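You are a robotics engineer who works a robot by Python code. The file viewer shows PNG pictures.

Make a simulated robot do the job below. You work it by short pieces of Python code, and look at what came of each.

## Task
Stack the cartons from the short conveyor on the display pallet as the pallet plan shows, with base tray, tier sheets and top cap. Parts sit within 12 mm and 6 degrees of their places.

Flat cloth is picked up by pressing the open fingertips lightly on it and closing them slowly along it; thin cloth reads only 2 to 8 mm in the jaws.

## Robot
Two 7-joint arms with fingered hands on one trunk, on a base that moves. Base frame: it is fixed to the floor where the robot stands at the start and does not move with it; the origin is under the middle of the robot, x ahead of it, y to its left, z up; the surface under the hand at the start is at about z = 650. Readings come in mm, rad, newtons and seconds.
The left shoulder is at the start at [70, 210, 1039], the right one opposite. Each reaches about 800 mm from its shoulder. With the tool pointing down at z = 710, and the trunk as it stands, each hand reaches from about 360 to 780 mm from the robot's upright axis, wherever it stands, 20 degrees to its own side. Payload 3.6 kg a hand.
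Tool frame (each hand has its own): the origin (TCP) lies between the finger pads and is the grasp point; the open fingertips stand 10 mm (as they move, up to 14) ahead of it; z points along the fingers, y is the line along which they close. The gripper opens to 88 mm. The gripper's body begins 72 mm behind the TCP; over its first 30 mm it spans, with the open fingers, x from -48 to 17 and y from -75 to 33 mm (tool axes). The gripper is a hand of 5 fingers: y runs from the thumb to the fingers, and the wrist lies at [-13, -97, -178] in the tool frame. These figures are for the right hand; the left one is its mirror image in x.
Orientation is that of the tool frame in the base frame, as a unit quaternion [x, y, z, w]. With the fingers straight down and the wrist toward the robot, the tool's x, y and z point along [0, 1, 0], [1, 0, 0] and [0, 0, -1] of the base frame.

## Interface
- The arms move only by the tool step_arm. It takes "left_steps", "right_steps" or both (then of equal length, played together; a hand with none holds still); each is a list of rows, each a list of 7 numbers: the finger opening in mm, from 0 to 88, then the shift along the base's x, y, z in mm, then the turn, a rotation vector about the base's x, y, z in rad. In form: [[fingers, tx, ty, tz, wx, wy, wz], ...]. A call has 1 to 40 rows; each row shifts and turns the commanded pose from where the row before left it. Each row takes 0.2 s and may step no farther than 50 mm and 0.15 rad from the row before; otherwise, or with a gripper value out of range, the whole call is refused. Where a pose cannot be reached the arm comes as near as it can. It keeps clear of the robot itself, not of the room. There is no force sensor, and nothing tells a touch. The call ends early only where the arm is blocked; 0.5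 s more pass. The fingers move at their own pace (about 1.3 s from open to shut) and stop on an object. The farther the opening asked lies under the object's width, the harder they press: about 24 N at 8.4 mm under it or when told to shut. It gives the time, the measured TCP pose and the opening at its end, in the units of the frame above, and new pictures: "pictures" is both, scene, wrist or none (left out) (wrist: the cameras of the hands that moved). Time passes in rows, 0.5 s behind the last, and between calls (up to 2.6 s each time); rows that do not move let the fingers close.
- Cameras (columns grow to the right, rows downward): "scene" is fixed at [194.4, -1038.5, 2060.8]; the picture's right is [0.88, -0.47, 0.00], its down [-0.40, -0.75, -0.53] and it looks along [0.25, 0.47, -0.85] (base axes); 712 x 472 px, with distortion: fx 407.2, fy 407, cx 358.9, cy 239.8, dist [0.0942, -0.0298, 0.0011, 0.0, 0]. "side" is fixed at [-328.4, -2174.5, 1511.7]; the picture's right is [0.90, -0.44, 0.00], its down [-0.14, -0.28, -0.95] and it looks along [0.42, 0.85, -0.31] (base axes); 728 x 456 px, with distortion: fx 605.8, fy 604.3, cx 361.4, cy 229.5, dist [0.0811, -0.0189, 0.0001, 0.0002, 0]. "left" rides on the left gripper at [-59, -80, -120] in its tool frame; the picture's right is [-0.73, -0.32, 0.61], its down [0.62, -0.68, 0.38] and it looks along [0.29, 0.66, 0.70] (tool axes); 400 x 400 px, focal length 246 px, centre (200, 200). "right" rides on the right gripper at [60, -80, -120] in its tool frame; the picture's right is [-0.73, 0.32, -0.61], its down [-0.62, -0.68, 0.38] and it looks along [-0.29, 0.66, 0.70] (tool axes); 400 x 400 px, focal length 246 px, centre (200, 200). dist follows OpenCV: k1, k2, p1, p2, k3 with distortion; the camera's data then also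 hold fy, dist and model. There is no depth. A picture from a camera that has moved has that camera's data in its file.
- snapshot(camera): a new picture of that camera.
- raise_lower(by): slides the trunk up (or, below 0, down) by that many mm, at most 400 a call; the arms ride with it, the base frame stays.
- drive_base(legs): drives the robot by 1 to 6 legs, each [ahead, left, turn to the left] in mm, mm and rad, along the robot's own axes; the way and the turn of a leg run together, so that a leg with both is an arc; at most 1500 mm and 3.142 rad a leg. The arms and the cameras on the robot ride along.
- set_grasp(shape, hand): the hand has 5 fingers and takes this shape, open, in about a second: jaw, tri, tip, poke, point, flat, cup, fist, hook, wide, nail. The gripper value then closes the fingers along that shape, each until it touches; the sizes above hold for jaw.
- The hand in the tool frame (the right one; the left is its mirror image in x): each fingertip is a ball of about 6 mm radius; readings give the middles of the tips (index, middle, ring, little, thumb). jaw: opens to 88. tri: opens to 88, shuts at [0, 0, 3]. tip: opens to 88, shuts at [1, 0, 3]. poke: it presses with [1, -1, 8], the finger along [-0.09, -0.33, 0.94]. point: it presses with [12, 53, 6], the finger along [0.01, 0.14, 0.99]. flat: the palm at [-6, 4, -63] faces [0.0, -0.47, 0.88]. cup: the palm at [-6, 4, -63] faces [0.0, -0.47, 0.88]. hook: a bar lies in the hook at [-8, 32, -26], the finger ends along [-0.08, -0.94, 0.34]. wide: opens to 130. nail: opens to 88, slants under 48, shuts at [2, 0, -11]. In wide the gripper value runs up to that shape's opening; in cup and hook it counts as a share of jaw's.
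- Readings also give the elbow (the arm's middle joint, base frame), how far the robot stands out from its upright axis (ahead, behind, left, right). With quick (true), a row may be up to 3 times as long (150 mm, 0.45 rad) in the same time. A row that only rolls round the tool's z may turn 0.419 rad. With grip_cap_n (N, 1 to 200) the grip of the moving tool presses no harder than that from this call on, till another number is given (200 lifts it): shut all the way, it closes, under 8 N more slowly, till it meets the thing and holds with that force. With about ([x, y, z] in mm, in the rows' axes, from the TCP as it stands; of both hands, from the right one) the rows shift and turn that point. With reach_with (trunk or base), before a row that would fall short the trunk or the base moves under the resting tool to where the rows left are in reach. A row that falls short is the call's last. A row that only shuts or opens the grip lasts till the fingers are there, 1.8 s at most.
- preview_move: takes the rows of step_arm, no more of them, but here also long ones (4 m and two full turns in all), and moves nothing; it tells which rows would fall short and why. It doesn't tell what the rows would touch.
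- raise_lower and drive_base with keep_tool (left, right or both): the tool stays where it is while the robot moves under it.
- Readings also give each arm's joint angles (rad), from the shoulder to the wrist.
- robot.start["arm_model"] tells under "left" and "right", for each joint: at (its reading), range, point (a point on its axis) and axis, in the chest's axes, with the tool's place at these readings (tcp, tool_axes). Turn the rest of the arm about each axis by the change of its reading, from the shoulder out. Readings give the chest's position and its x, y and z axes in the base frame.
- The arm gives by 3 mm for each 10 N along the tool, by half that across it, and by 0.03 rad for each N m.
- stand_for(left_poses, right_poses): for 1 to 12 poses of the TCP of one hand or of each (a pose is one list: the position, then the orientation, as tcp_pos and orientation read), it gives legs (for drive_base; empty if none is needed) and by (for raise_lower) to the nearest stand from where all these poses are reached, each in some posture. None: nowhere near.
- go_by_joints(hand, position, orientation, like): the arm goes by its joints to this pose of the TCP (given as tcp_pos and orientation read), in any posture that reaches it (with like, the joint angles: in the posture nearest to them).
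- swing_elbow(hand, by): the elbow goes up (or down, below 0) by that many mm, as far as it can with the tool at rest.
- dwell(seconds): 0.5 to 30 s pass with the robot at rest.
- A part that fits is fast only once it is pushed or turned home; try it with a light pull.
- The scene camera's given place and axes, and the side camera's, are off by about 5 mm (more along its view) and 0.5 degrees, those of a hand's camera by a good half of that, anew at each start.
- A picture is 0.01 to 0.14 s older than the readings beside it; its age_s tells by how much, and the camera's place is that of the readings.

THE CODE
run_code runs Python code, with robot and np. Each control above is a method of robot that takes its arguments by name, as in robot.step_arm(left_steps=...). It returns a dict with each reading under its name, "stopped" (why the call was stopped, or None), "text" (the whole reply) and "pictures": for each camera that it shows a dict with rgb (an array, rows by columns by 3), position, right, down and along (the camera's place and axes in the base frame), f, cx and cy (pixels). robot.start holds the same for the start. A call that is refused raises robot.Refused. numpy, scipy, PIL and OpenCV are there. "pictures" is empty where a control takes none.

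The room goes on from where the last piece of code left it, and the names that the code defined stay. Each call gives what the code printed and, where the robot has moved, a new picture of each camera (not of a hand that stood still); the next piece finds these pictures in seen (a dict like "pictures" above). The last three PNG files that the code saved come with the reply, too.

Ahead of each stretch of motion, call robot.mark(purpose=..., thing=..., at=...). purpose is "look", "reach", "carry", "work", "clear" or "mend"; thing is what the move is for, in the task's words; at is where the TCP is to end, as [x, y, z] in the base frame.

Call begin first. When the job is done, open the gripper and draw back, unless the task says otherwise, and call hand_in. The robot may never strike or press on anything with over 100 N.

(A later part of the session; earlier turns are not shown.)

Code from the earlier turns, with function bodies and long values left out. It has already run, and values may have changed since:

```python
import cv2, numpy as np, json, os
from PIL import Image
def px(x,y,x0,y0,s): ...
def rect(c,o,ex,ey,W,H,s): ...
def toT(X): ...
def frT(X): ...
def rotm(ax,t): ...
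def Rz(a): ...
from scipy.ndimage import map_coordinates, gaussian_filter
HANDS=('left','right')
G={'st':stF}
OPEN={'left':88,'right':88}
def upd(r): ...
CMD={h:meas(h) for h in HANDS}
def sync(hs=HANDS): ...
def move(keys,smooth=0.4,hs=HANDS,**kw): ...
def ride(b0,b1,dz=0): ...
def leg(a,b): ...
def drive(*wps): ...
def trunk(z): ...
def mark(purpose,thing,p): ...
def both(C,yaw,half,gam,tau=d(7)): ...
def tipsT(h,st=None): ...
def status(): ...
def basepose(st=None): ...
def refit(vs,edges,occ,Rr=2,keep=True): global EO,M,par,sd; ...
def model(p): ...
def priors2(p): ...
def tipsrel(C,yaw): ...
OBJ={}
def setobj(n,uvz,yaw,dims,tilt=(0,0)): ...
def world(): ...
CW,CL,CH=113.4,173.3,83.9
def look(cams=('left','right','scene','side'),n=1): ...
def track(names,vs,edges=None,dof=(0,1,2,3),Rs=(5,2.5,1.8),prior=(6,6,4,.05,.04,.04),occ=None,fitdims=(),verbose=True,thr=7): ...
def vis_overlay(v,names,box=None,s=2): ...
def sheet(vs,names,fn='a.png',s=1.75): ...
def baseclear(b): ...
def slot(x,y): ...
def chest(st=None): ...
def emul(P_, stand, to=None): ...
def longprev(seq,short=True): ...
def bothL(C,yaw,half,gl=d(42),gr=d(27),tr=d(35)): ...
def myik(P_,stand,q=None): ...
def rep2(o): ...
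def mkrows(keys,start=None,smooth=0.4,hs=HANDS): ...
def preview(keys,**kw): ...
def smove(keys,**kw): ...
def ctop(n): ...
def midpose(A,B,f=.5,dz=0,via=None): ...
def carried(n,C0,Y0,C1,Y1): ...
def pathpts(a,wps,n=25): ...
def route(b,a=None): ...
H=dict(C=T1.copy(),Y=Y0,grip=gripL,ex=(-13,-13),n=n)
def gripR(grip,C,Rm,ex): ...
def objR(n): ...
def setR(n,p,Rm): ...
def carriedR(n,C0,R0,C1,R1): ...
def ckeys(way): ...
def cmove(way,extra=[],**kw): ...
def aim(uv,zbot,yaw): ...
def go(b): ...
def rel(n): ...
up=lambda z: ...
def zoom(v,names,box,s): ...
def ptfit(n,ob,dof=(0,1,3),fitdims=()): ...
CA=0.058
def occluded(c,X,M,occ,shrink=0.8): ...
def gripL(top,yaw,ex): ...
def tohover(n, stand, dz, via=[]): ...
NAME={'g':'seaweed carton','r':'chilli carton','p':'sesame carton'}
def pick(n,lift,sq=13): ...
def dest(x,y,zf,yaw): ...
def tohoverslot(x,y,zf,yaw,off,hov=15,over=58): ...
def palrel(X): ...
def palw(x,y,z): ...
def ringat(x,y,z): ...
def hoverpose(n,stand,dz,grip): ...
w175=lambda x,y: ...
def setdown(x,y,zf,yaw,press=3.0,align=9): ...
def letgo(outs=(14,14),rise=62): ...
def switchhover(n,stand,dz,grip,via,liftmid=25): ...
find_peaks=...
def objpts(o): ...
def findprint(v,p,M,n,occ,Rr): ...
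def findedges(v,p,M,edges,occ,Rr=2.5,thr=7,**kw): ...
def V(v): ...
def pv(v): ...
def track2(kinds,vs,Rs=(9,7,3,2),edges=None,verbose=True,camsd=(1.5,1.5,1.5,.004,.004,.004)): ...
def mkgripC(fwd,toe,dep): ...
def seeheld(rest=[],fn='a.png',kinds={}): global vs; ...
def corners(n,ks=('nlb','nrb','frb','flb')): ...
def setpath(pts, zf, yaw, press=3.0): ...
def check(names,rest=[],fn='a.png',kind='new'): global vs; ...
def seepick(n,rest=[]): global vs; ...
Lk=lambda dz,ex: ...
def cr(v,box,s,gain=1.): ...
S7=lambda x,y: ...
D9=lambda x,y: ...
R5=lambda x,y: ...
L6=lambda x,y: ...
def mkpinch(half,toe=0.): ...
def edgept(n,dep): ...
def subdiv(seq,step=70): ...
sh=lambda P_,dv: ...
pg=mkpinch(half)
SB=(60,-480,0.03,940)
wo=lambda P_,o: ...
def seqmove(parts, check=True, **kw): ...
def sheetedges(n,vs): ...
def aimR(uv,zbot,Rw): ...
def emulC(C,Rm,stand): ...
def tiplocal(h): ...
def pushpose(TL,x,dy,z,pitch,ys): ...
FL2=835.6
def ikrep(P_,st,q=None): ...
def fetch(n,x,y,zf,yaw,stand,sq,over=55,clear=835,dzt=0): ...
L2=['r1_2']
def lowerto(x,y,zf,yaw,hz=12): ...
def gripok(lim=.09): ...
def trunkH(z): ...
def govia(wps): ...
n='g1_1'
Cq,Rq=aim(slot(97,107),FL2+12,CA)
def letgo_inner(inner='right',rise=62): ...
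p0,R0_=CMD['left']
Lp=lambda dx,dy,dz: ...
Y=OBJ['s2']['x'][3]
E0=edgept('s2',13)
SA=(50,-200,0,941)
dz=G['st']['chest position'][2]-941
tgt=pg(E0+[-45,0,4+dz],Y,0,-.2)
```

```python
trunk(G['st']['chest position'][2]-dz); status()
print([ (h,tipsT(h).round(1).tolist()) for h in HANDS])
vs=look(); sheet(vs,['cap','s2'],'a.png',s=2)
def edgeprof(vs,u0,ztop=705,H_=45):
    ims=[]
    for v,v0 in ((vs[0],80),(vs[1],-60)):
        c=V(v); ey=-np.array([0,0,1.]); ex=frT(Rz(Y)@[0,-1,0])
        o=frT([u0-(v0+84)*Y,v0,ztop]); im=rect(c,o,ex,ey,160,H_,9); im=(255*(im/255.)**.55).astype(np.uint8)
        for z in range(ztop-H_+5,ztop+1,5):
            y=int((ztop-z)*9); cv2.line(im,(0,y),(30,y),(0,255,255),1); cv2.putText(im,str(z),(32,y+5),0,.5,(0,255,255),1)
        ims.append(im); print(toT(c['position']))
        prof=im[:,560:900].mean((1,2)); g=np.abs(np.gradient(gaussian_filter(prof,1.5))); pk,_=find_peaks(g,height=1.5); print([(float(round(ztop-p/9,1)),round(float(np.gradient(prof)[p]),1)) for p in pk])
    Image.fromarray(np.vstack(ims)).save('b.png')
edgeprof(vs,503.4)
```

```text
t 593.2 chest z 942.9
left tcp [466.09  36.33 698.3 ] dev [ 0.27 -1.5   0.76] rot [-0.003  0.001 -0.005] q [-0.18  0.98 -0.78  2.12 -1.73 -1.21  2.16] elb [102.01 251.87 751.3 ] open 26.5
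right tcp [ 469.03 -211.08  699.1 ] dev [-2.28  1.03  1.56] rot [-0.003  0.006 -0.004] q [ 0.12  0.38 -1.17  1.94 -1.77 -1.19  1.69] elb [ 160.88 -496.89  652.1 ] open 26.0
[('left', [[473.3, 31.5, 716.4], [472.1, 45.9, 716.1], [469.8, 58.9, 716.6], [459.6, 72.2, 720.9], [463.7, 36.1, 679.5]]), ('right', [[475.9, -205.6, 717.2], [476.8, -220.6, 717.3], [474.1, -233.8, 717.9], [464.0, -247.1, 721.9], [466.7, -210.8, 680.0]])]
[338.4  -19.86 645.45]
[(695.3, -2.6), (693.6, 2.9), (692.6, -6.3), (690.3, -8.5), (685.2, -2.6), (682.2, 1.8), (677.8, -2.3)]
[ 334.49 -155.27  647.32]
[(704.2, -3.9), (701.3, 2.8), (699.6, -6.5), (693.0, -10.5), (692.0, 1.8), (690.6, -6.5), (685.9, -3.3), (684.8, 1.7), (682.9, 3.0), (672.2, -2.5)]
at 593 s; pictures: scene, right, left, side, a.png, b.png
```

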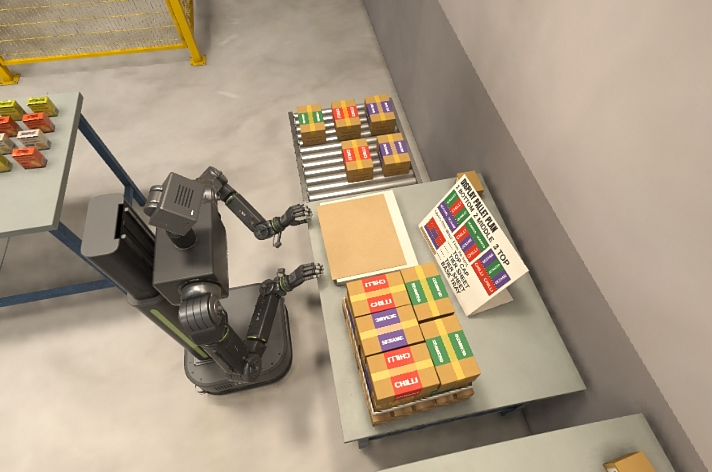

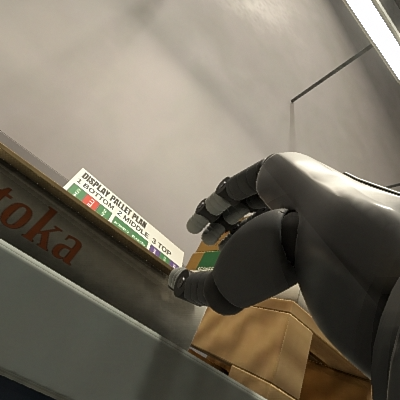

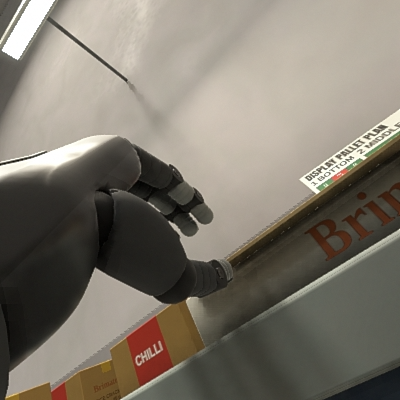

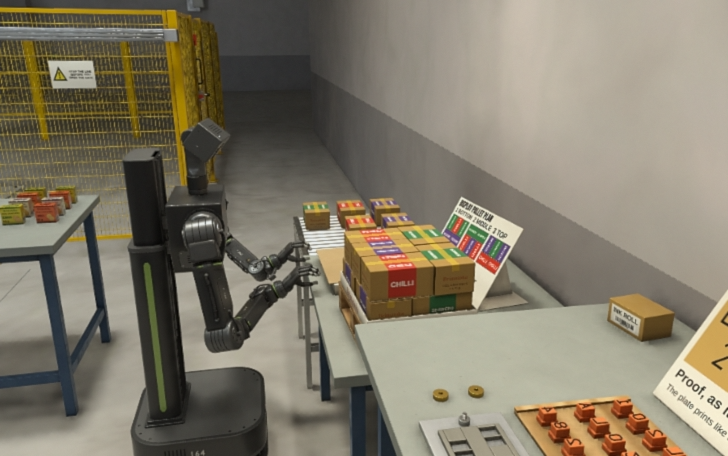

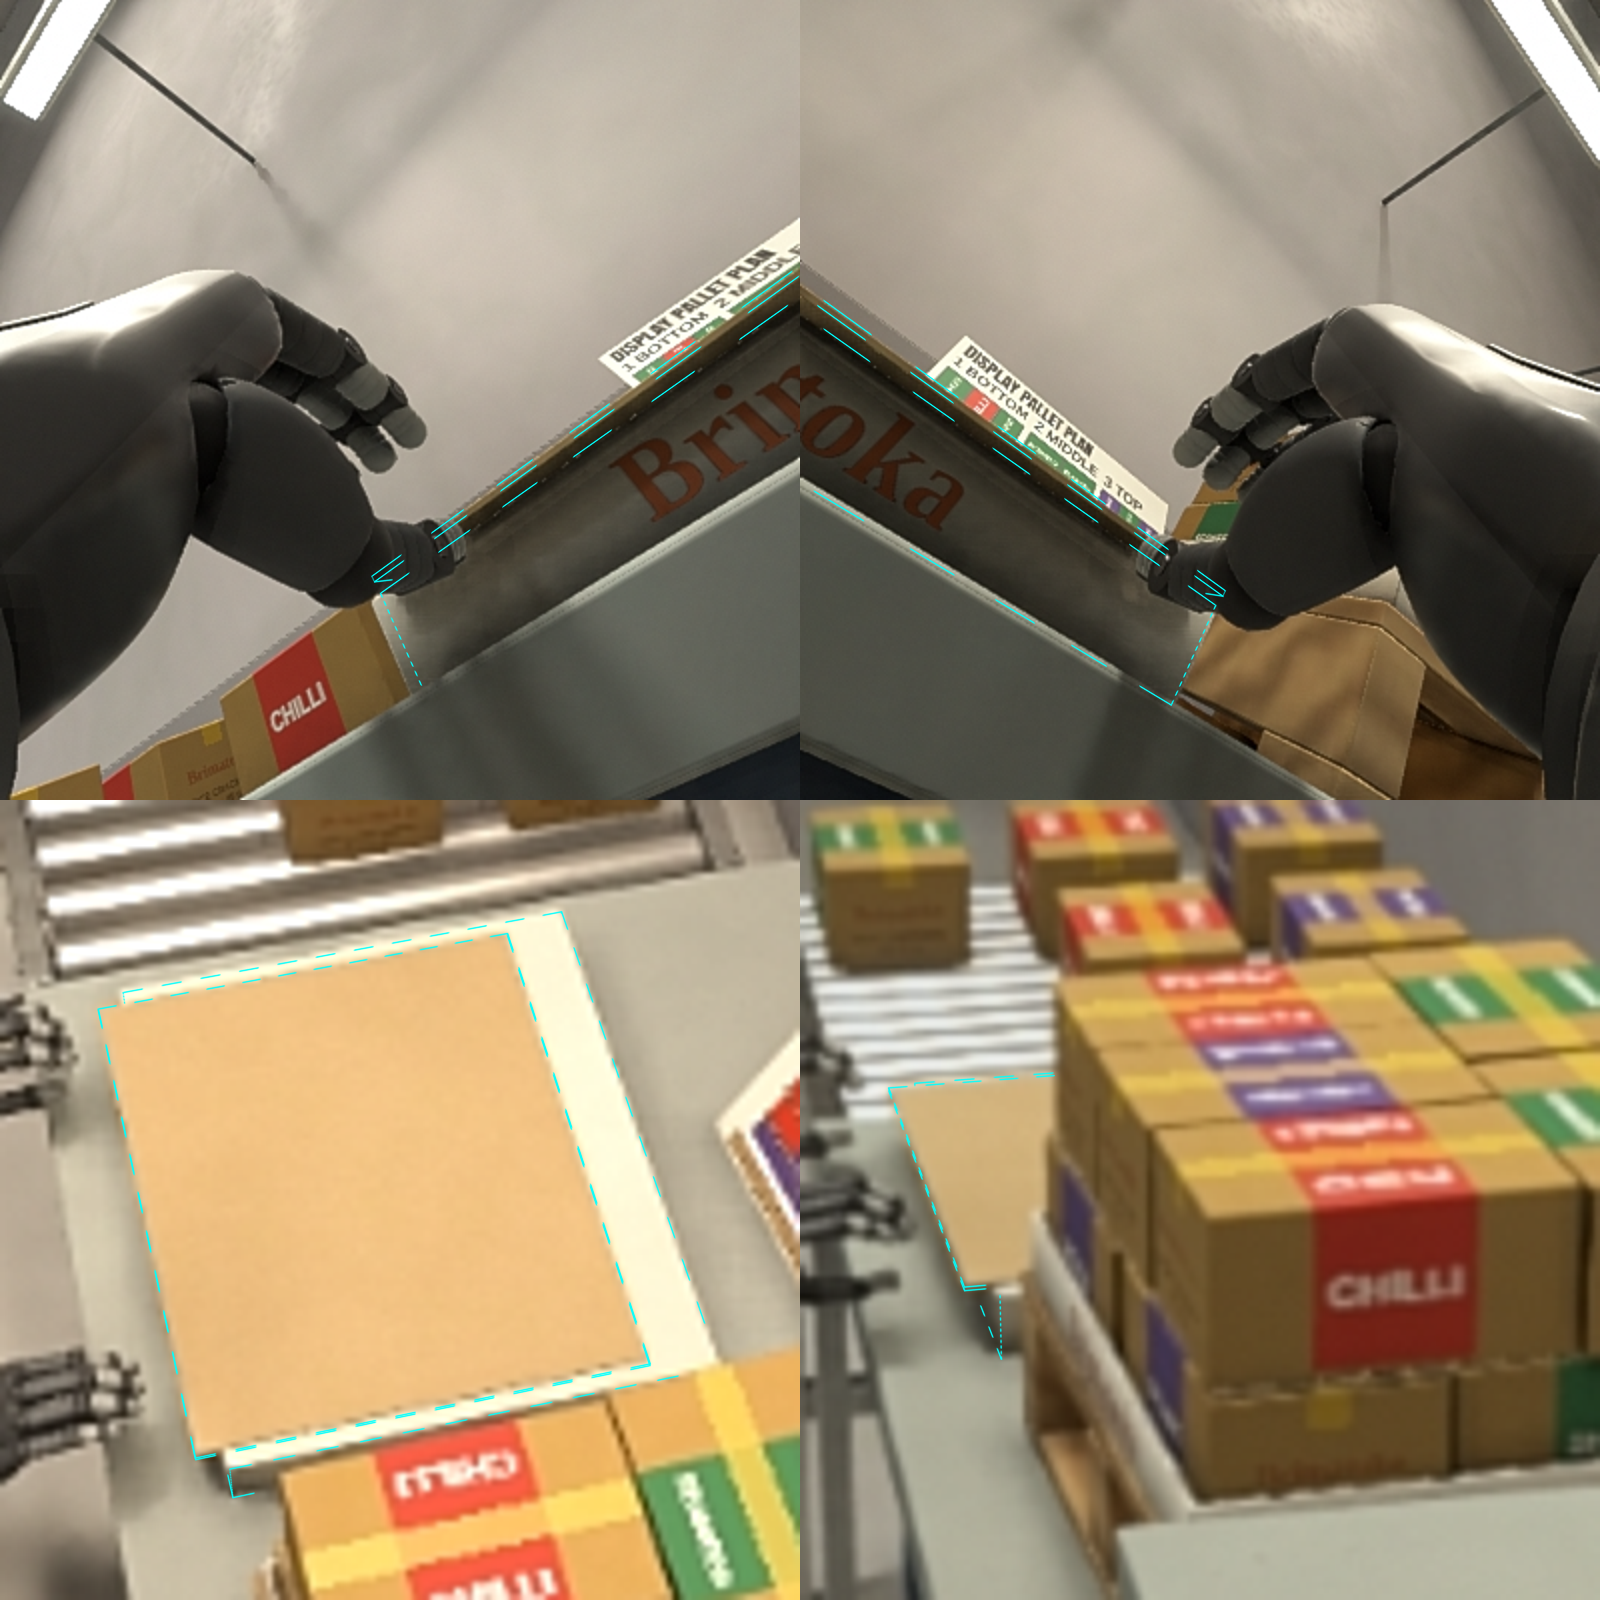

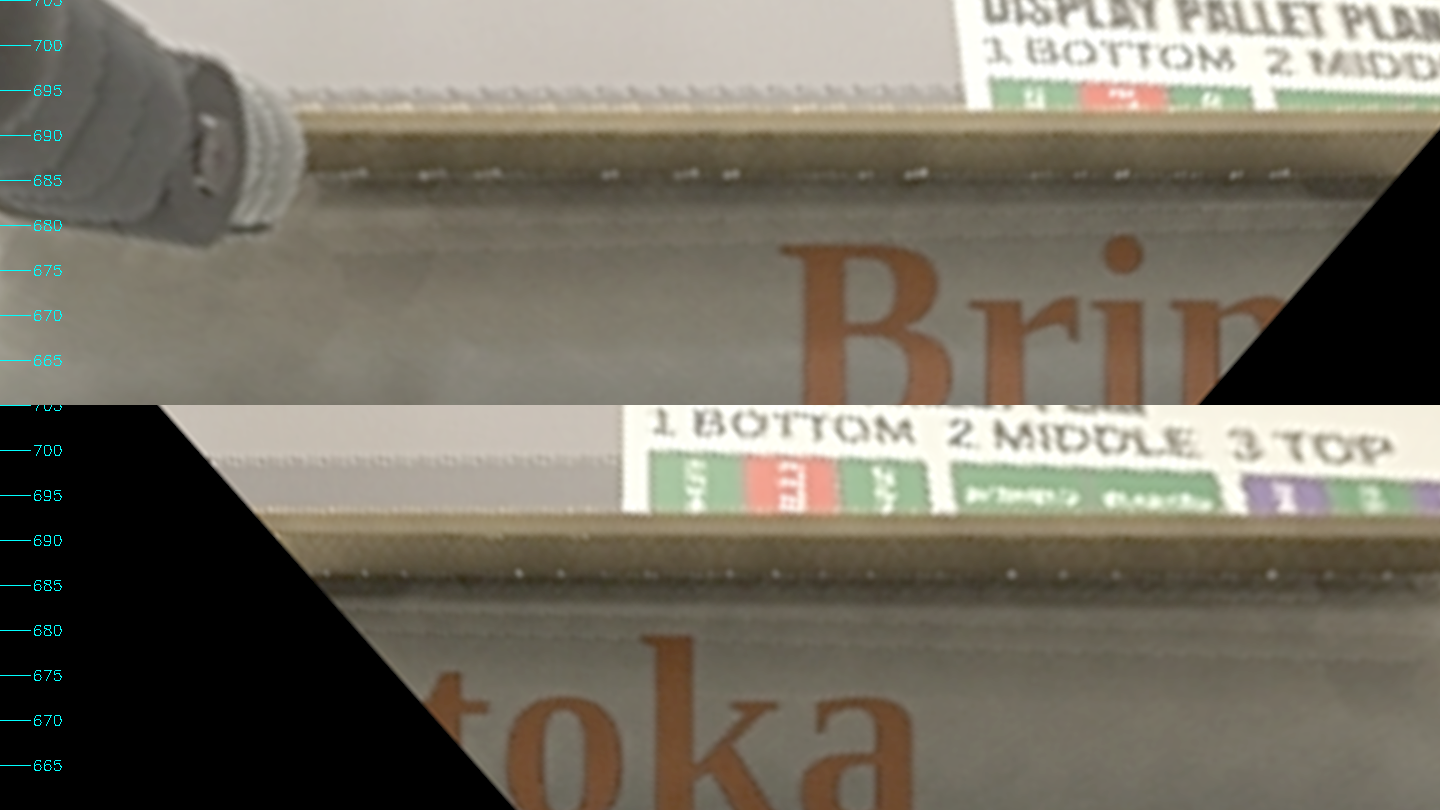

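```python
OBJ['s2']['x'][2]=690.7; sync(); E0=edgept('s2',13.5)+up(1.5)
seqmove([[(wo(pg(E0+[-20,0,1.5],Y,0,-.13),24),90),(wo(pg(E0,Y,0,-.09),18),50)],0])
status(); print([ (h,tipsT(h).round(1).tolist()) for h in HANDS])
TOP2=FL2+CH+.3; E1=np.r_[slot(-147-23+13,0),TOP2]
mark('carry','tier sheet',pg(E1,CA,0,-.08)['right'][0])
smove([(pg(E0+up(8),Y,0,-.06),40),(pg(E0+up(35),Y,0,-.04),90)])
status(); print([ (h,tipsT(h).round(1).tolist()) for h in HANDS])
OBJ['s2']['x'][2]+=36.5+5; OBJ['s2']['x'][5]=-.04
vs=look(); eo=track(['s2'],vs,edges=sheetedges('s2',vs),dof=(0,1,2,3,4,5),Rs=(6,4,3,2)); sheet(vs,['cap','s2'],'a.png',s=2)
```

```text
rows 7
t 596.4 chest z 940.5
left tcp [510.24  39.13 692.6 ] dev [-0.99  1.29 -1.52] rot [ 0.014  0.005 -0.006] q [-0.04  0.88 -0.79  1.93 -1.83 -1.18  2.27] elb [125.62 233.78 727.9 ] open 0.0
right tcp [ 517.71 -214.99  692.6 ] dev [ 1.   -2.89 -1.52] rot [-0.004 -0.005  0.002] q [ 0.22  0.34 -1.13  1.73 -1.86 -1.19  1.88] elb [ 197.54 -486.88  652.5 ] open 0.0
[('left', [[513.7, 35.3, 695.1], [512.9, 49.0, 696.6], [510.9, 63.5, 696.4], [500.5, 74.9, 696.7], [511.7, 39.4, 686.6]]), ('right', [[519.6, -210.1, 695.1], [521.6, -221.4, 695.9], [518.8, -237.4, 695.7], [508.6, -250.7, 695.0], [519.8, -214.0, 686.0]])]
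rows 5 every row is in reach
t 598.0 chest z 940.5
left tcp [510.14  39.1  728.8 ] dev [-1.05  1.26 -0.17] rot [ 0.011  0.005 -0.   ] q [-0.04  0.91 -0.75  2.01 -1.8  -1.17  2.23] elb [129.02 240.07 734.  ] open 0.0
right tcp [ 517.17 -213.48  729.2 ] dev [ 0.49 -1.38  0.23] rot [-0.    -0.001 -0.004] q [ 0.24  0.34 -1.11  1.82 -1.85 -1.16  1.82] elb [ 198.2  -489.92  655.3 ] open 0.0
[('left', [[513.6, 34.5, 732.3], [512.3, 48.1, 733.1], [511.4, 61.9, 731.7], [500.0, 74.9, 732.3], [511.9, 39.4, 722.9]]), ('right', [[519.7, -207.6, 731.6], [519.9, -219.1, 732.8], [517.9, -237.5, 733.0], [507.9, -249.8, 730.4], [519.6, -212.4, 722.7]])]
s2 [651.63 -77.   723.08] yaw 0.028 tilt 0.028 0.020 moved [ 3.25  7.18 -9.12] sd [0.63 0.9  0.61 0.01 0.   0.01] edges {'left': 2, 'right': 2, 'scene': 5, 'side': 1}
at 598 s; pictures: scene, right, left, side, a.png
```

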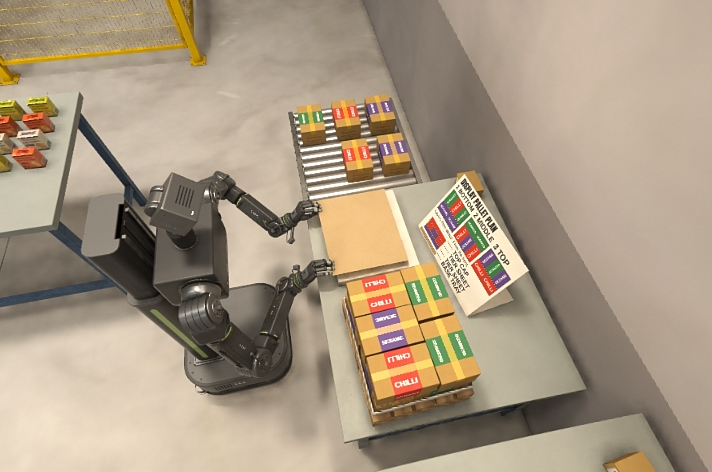

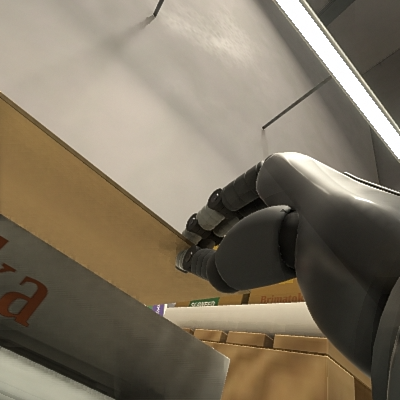

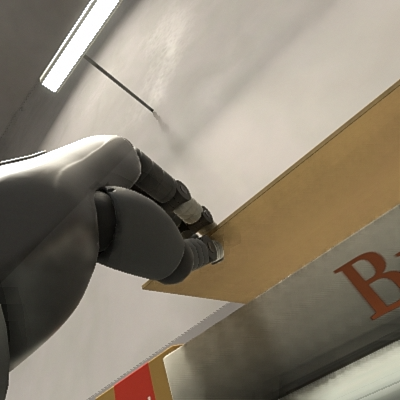

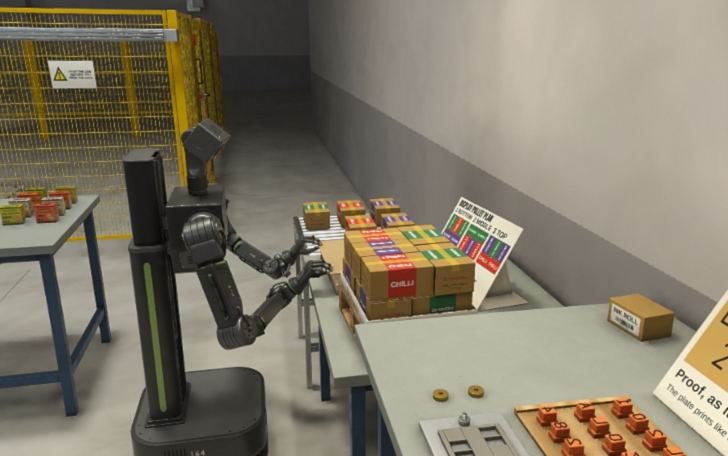

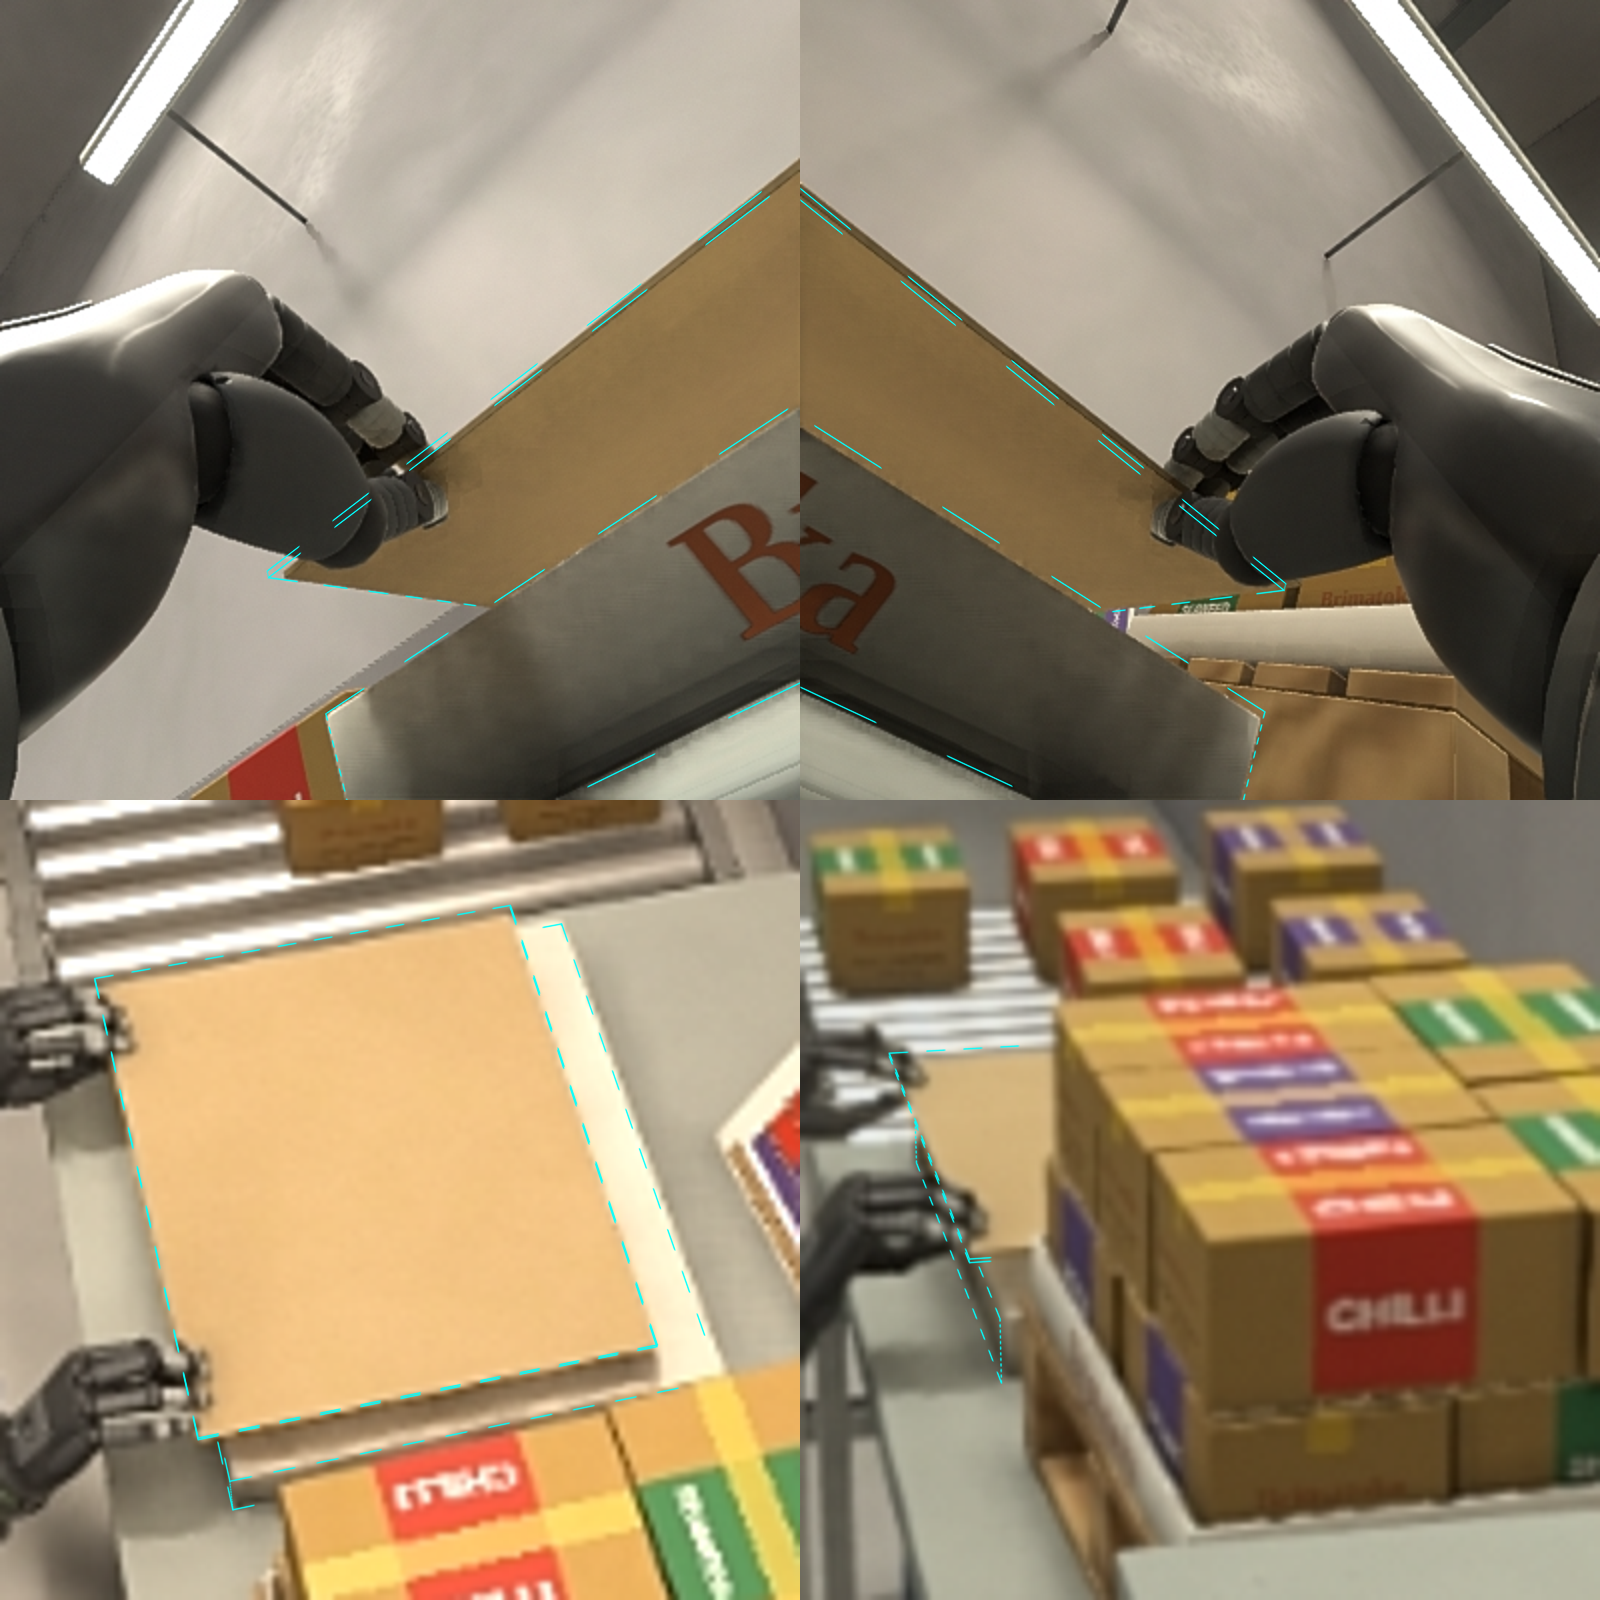

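```python
OBJ['s2']['x'][:]=[649.5,-83,727,.026,0,0]
eo=track(['s2'],vs,edges=sheetedges('s2',vs),dof=(0,1,2,3,4,5),Rs=(3,2,2),prior=(3,3,3,.02,.008,.04))
H.update(n='s2',grip=pg,C=E0+up(35),R=Rz(Y)@rotm((0,1,0),.04),ex=np.zeros(2))
assert abs(OBJ['s2']['x'][5])<.06 and abs(OBJ['s2']['x'][4])<.015
trunkH(1110); SB=(55,-480,.03,1110)
Cq,Rq=emulC(*aimR(slot(-25,0),TOP2+48,Rz(CA)@rotm((0,1,0),-.03)),SB); print(Cq,H['C'])
cmove([(np.r_[H['C'][0],H['C'][1]-30,Cq[2]-8],Rq,170),(Cq,Rq,190)])
vs=look(); eo=track(['s2'],vs,edges=sheetedges('s2',vs),dof=(0,1,2,3,4,5),Rs=(5,3,2)); sheet(vs,['s2']+L2,'a.png',s=2); print(corners('s2')); status()
```

```text
s2 [651.77 -75.52 720.9 ] yaw 0.031 tilt 0.045 0.018 moved [ 2.27  7.48 -6.1 ] sd [0.61 0.75 0.62 0.01 0.   0.01] edges {'left': 2, 'right': 1, 'scene': 5, 'side': 1} 
Traceback (most recent call last):
  File "code112", line 4, in <module>
    assert abs(OBJ['s2']['x'][5])<.06 and abs(OBJ['s2']['x'][4])<.015
           ^^^^^^^^^^^^^^^^^^^^^^^^^^^^^^^^^^^^^^^^^^^^^^^^^^^^^^^^^^
AssertionError
at 598 s; pictures: none, as the robot has not moved
```

```python
Image.fromarray(np.vstack([np.hstack([cr(vs[0],(120,250,220,320),8),cr(vs[1],(180,260,280,330),8)]),np.hstack([cr(vs[2],(310,180,420,290),800/110),cr(vs[3],(295,220,365,290),800/70)])])).save('a.png')
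```

```text
at 598 s; pictures: a.png
```

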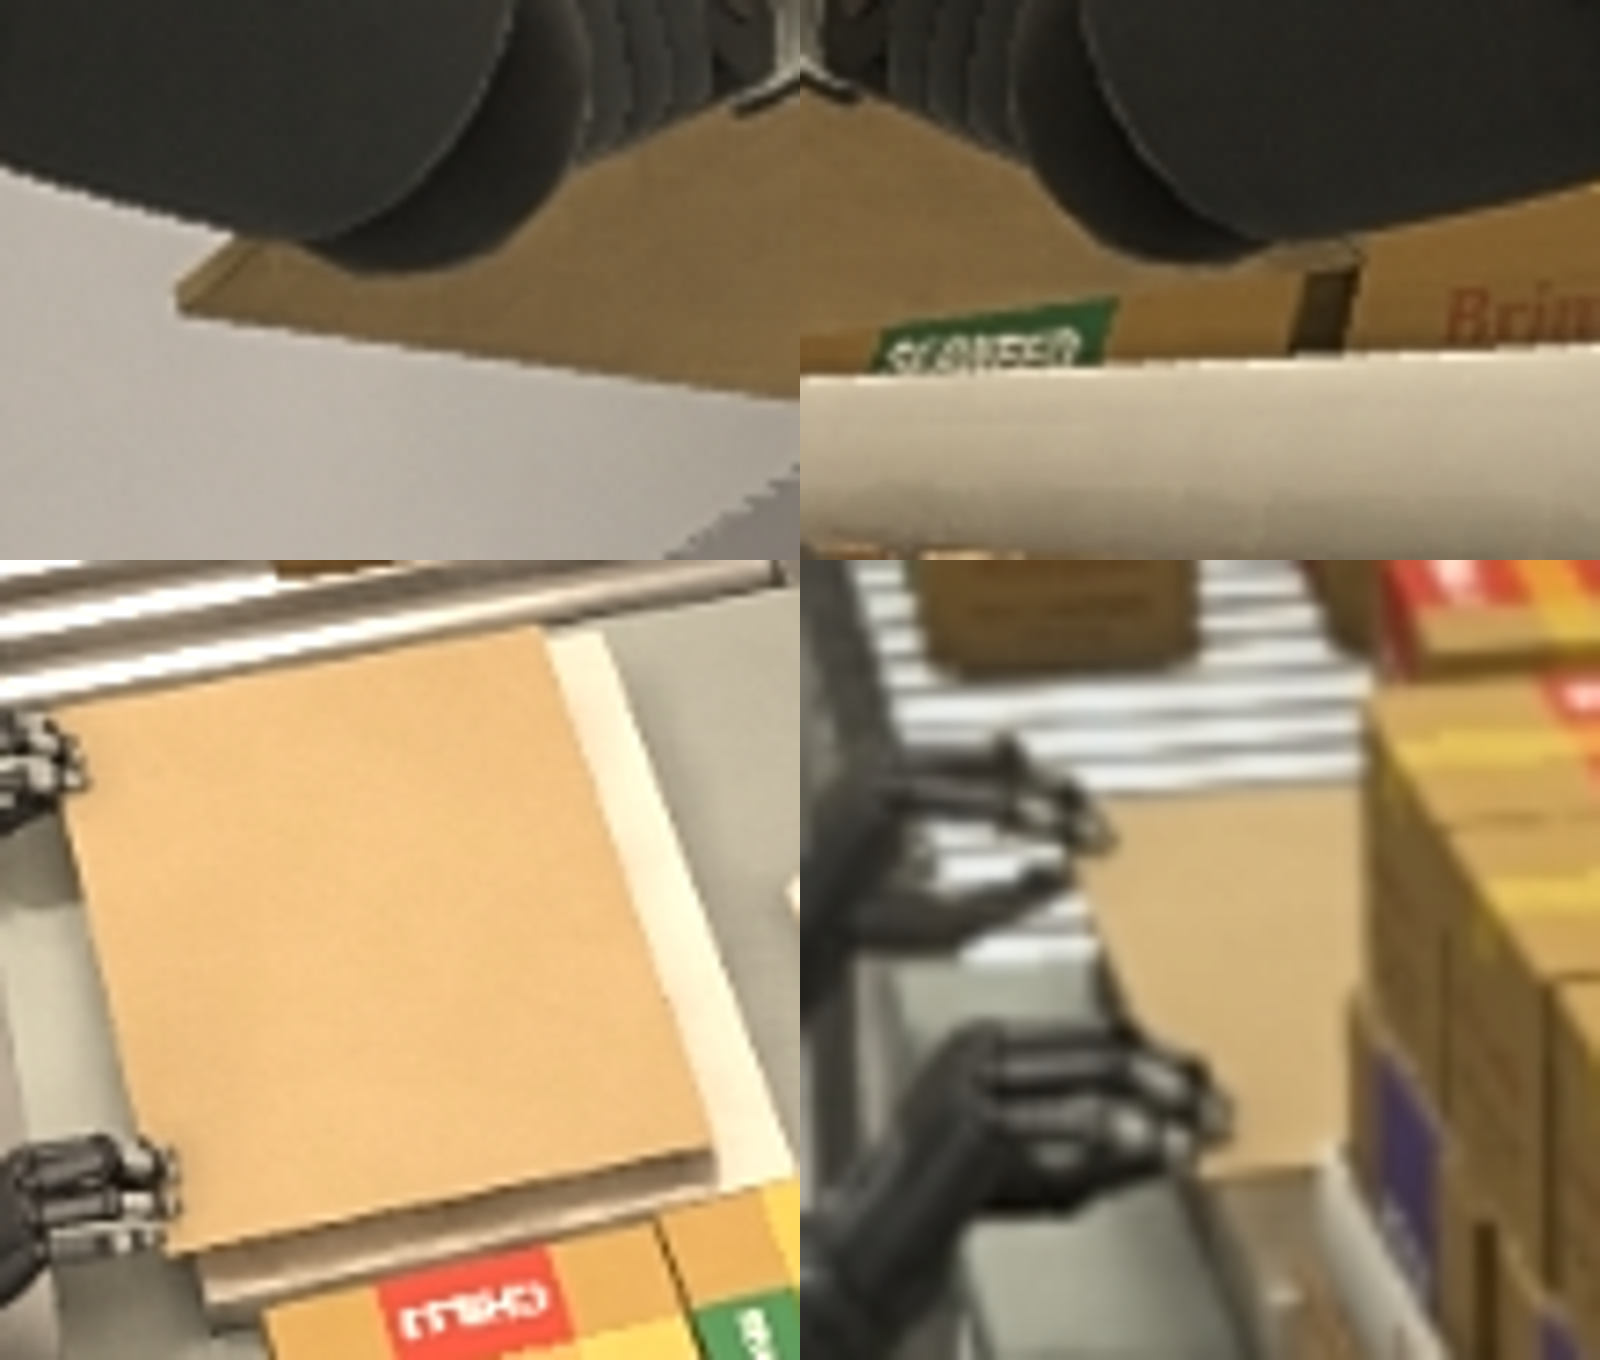

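```python
OBJ['s2']['x'][:]=[649.5,-83,727,.026,0,0]
SS=lambda x,y:px(x,y-560,310,180,800/110)
ptfit('s2',[(vs[0],'nlb',px(180,313,120,250,8)),(vs[0],'nlt',px(176,288,120,250,8)),(vs[1],'nrb',px(1360-800,264,180,260,8)),(vs[2],'flt',SS(539,626)),(vs[2],'frt',SS(712,1143)),(vs[2],'nrt',SS(163,1253))],dof=(0,1,2,3,5))
print(OBJ['s2']['x'][3:]*1000); sheet(vs,['s2'],'a.png',s=2)
x=OBJ['s2']['x']; print([((tipsT(h)-x[:3])@objR('s2')).round(1) for h in HANDS])
```

```text
s2 [651.551 -83.429 724.218   0.028   0.      0.015] [290.  350.    2.3] [-0.5  0.3 -0.6  0.2  0.4 -0.6  0.7 -0.2  2.1  0.7  0.7  1.5]
[27.64  0.   14.6 ]
[array([[-134.7,  121.7,    6.1],
       [-135.6,  135.3,    6.8],
       [-136.2,  149.2,    5.4],
       [-147.2,  162.4,    5.9],
       [-136.2,  126.6,   -3.3]]), array([[-135.4, -120.5,    5.5],
       [-135.4, -132. ,    6.7],
       [-137.9, -150.3,    6.8],
       [-148.3, -162.3,    4.1],
       [-135.4, -125.3,   -3.4]])]
at 598 s; pictures: a.png
```

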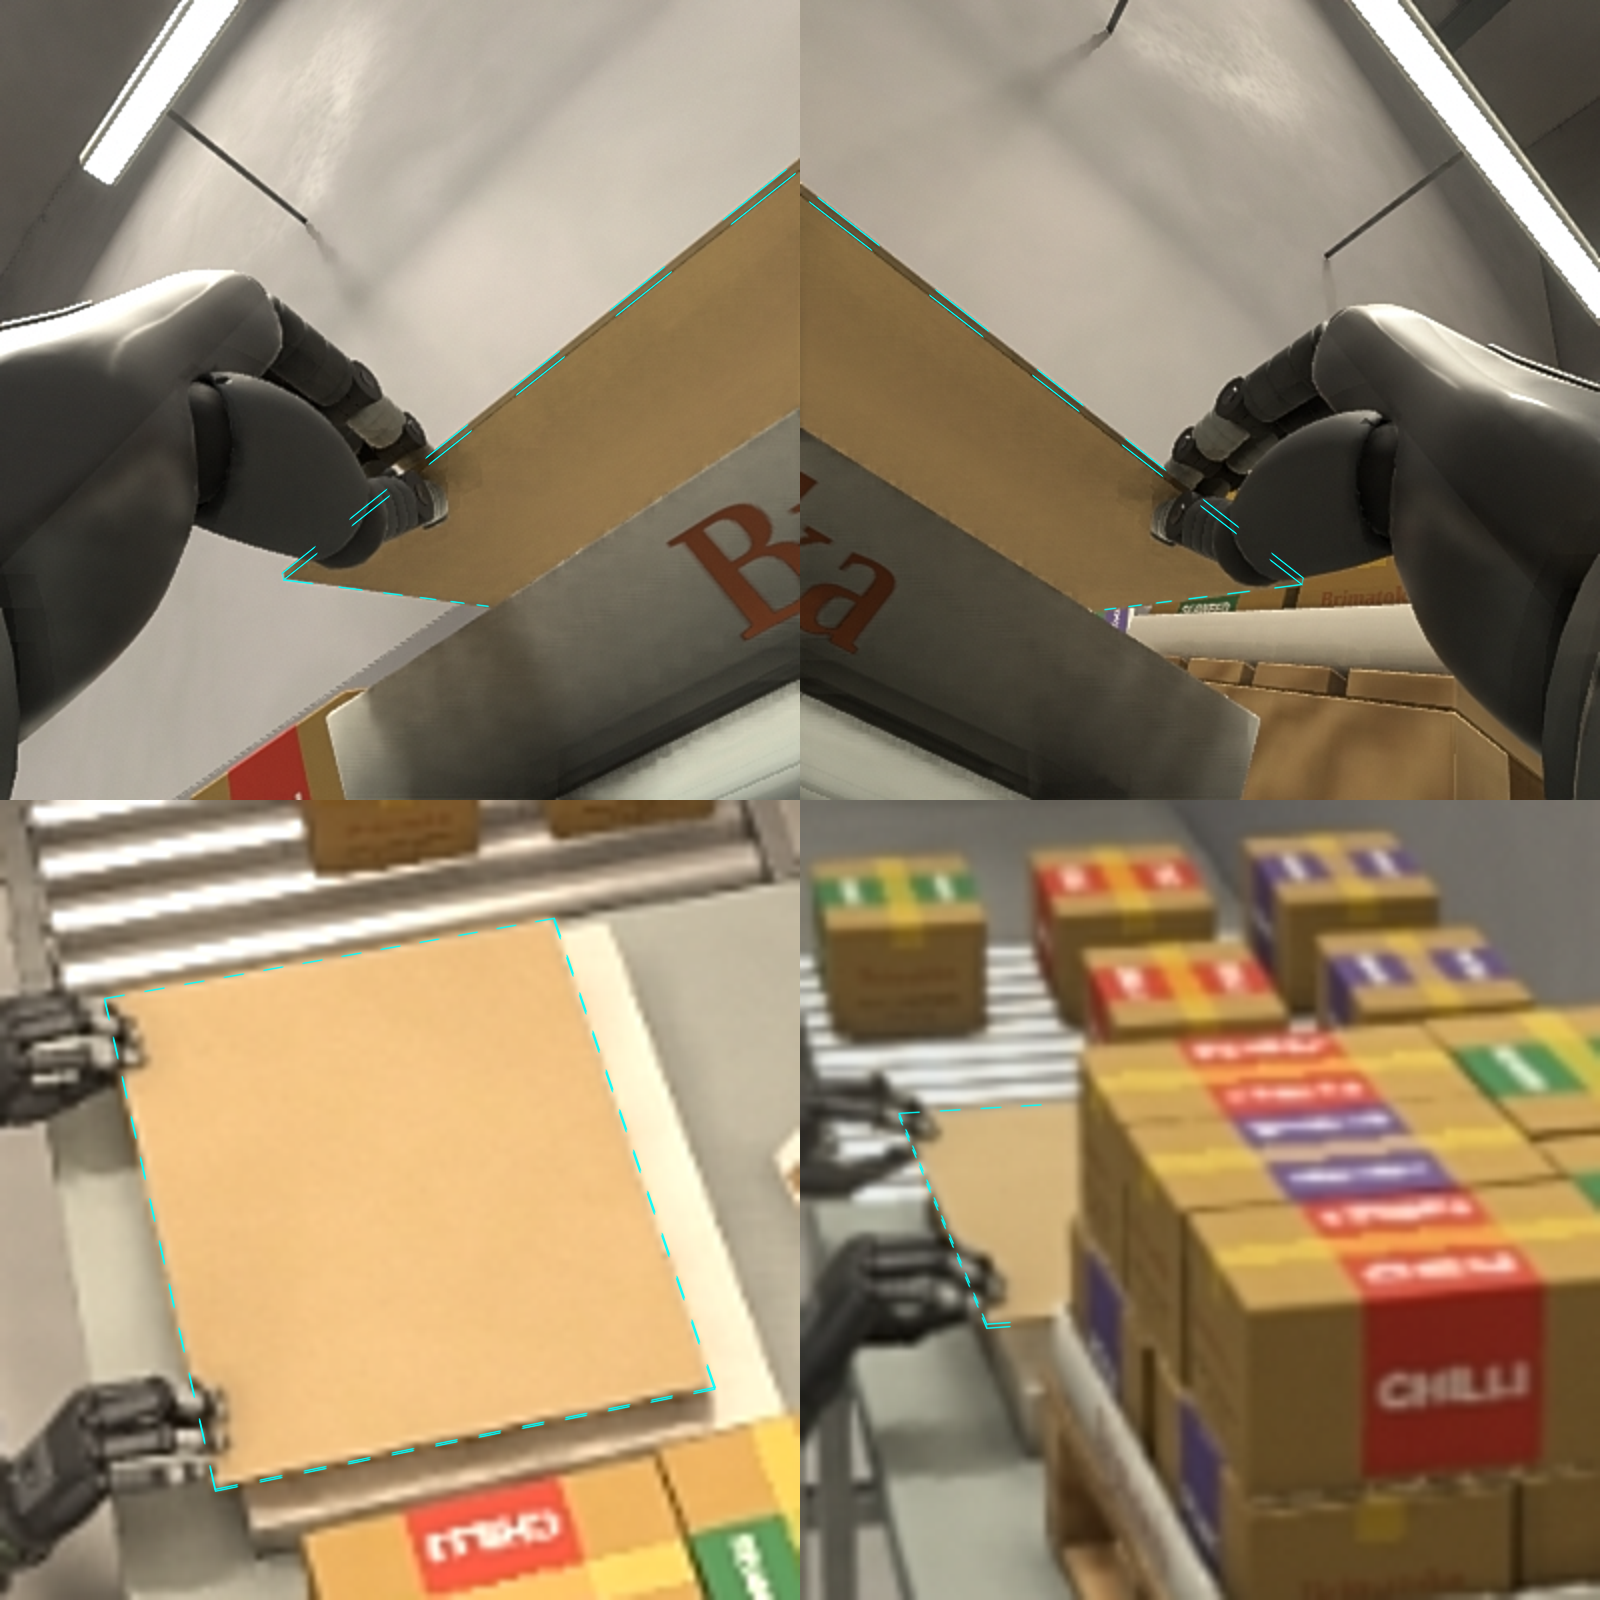

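```python
H.update(n='s2',grip=pg,C=E0+up(35),R=Rz(Y)@rotm((0,1,0),.04),ex=np.zeros(2))
trunkH(1110); SB=(55,-480,.03,1110)
Cq,Rq=emulC(*aimR(slot(-21,0),TOP2+52,Rz(CA)@rotm((0,1,0),-.04)),SB); print(Cq,H['C'])
cmove([(np.r_[H['C'][0],H['C'][1]-25,Cq[2]-5],Rq,170),(Cq,Rq,190)])
vs=look(); eo=track(['s2'],vs,edges=sheetedges('s2',vs),dof=(0,1,2,3,5),Rs=(5,3,2)); sheet(vs,['s2']+L2,'a.png',s=2); print(corners('s2')); status()
x=OBJ['s2']['x']; print([((tipsT(h)-x[:3])@objR('s2')).round(1) for h in HANDS])
```

```text
[ 530.05 -298.23  968.58] [516.91 -87.06 897.85]
rows 9 every row is in reach
s2 [ 662.1  -293.89  967.68] yaw 0.048 tilt 0.001 -0.014 moved [-2.61  0.61 -4.12] sd [0.72 0.4  0.28 0.   0.  ] edges {'left': 2, 'right': 2, 'scene': 5, 'side': 4} 
[[-162.9, 441.4, 965.7], [-165.6, 91.4, 965.6], [124.3, 89.1, 969.6], [127.1, 439.1, 969.8]]
t 603.2 chest z 1110.6
left tcp [ 520.82 -173.31  969.6 ] dev [-3.4   0.01  0.58] rot [0.007 0.004 0.007] q [ 0.19  0.3  -0.95  2.   -1.84 -1.    1.65] elb [186.92  79.83 817.9 ] open 0.0
right tcp [ 530.45 -427.01  967.4 ] dev [ 0.59 -3.75 -1.64] rot [-0.001 -0.003  0.006] q [ 0.13  0.99 -0.79  2.13 -1.67 -1.14  2.15] elb [ 162.38 -653.47  927.9 ] open 0.0
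[array([[-132.3,  121. ,    7. ],
       [-132.8,  135.4,    7.2],
       [-135.7,  150.3,    6.8],
       [-144.7,  162.5,    5.8],
       [-132.6,  126.7,   -2.5]]), array([[-135.3, -120.8,    4.2],
       [-135. , -136. ,    5. ],
       [-137.7, -149. ,    6.1],
       [-148.7, -162.5,    3.2],
       [-135.6, -125.9,   -4.4]])]
at 603 s; pictures: scene, right, left, side, a.png
```

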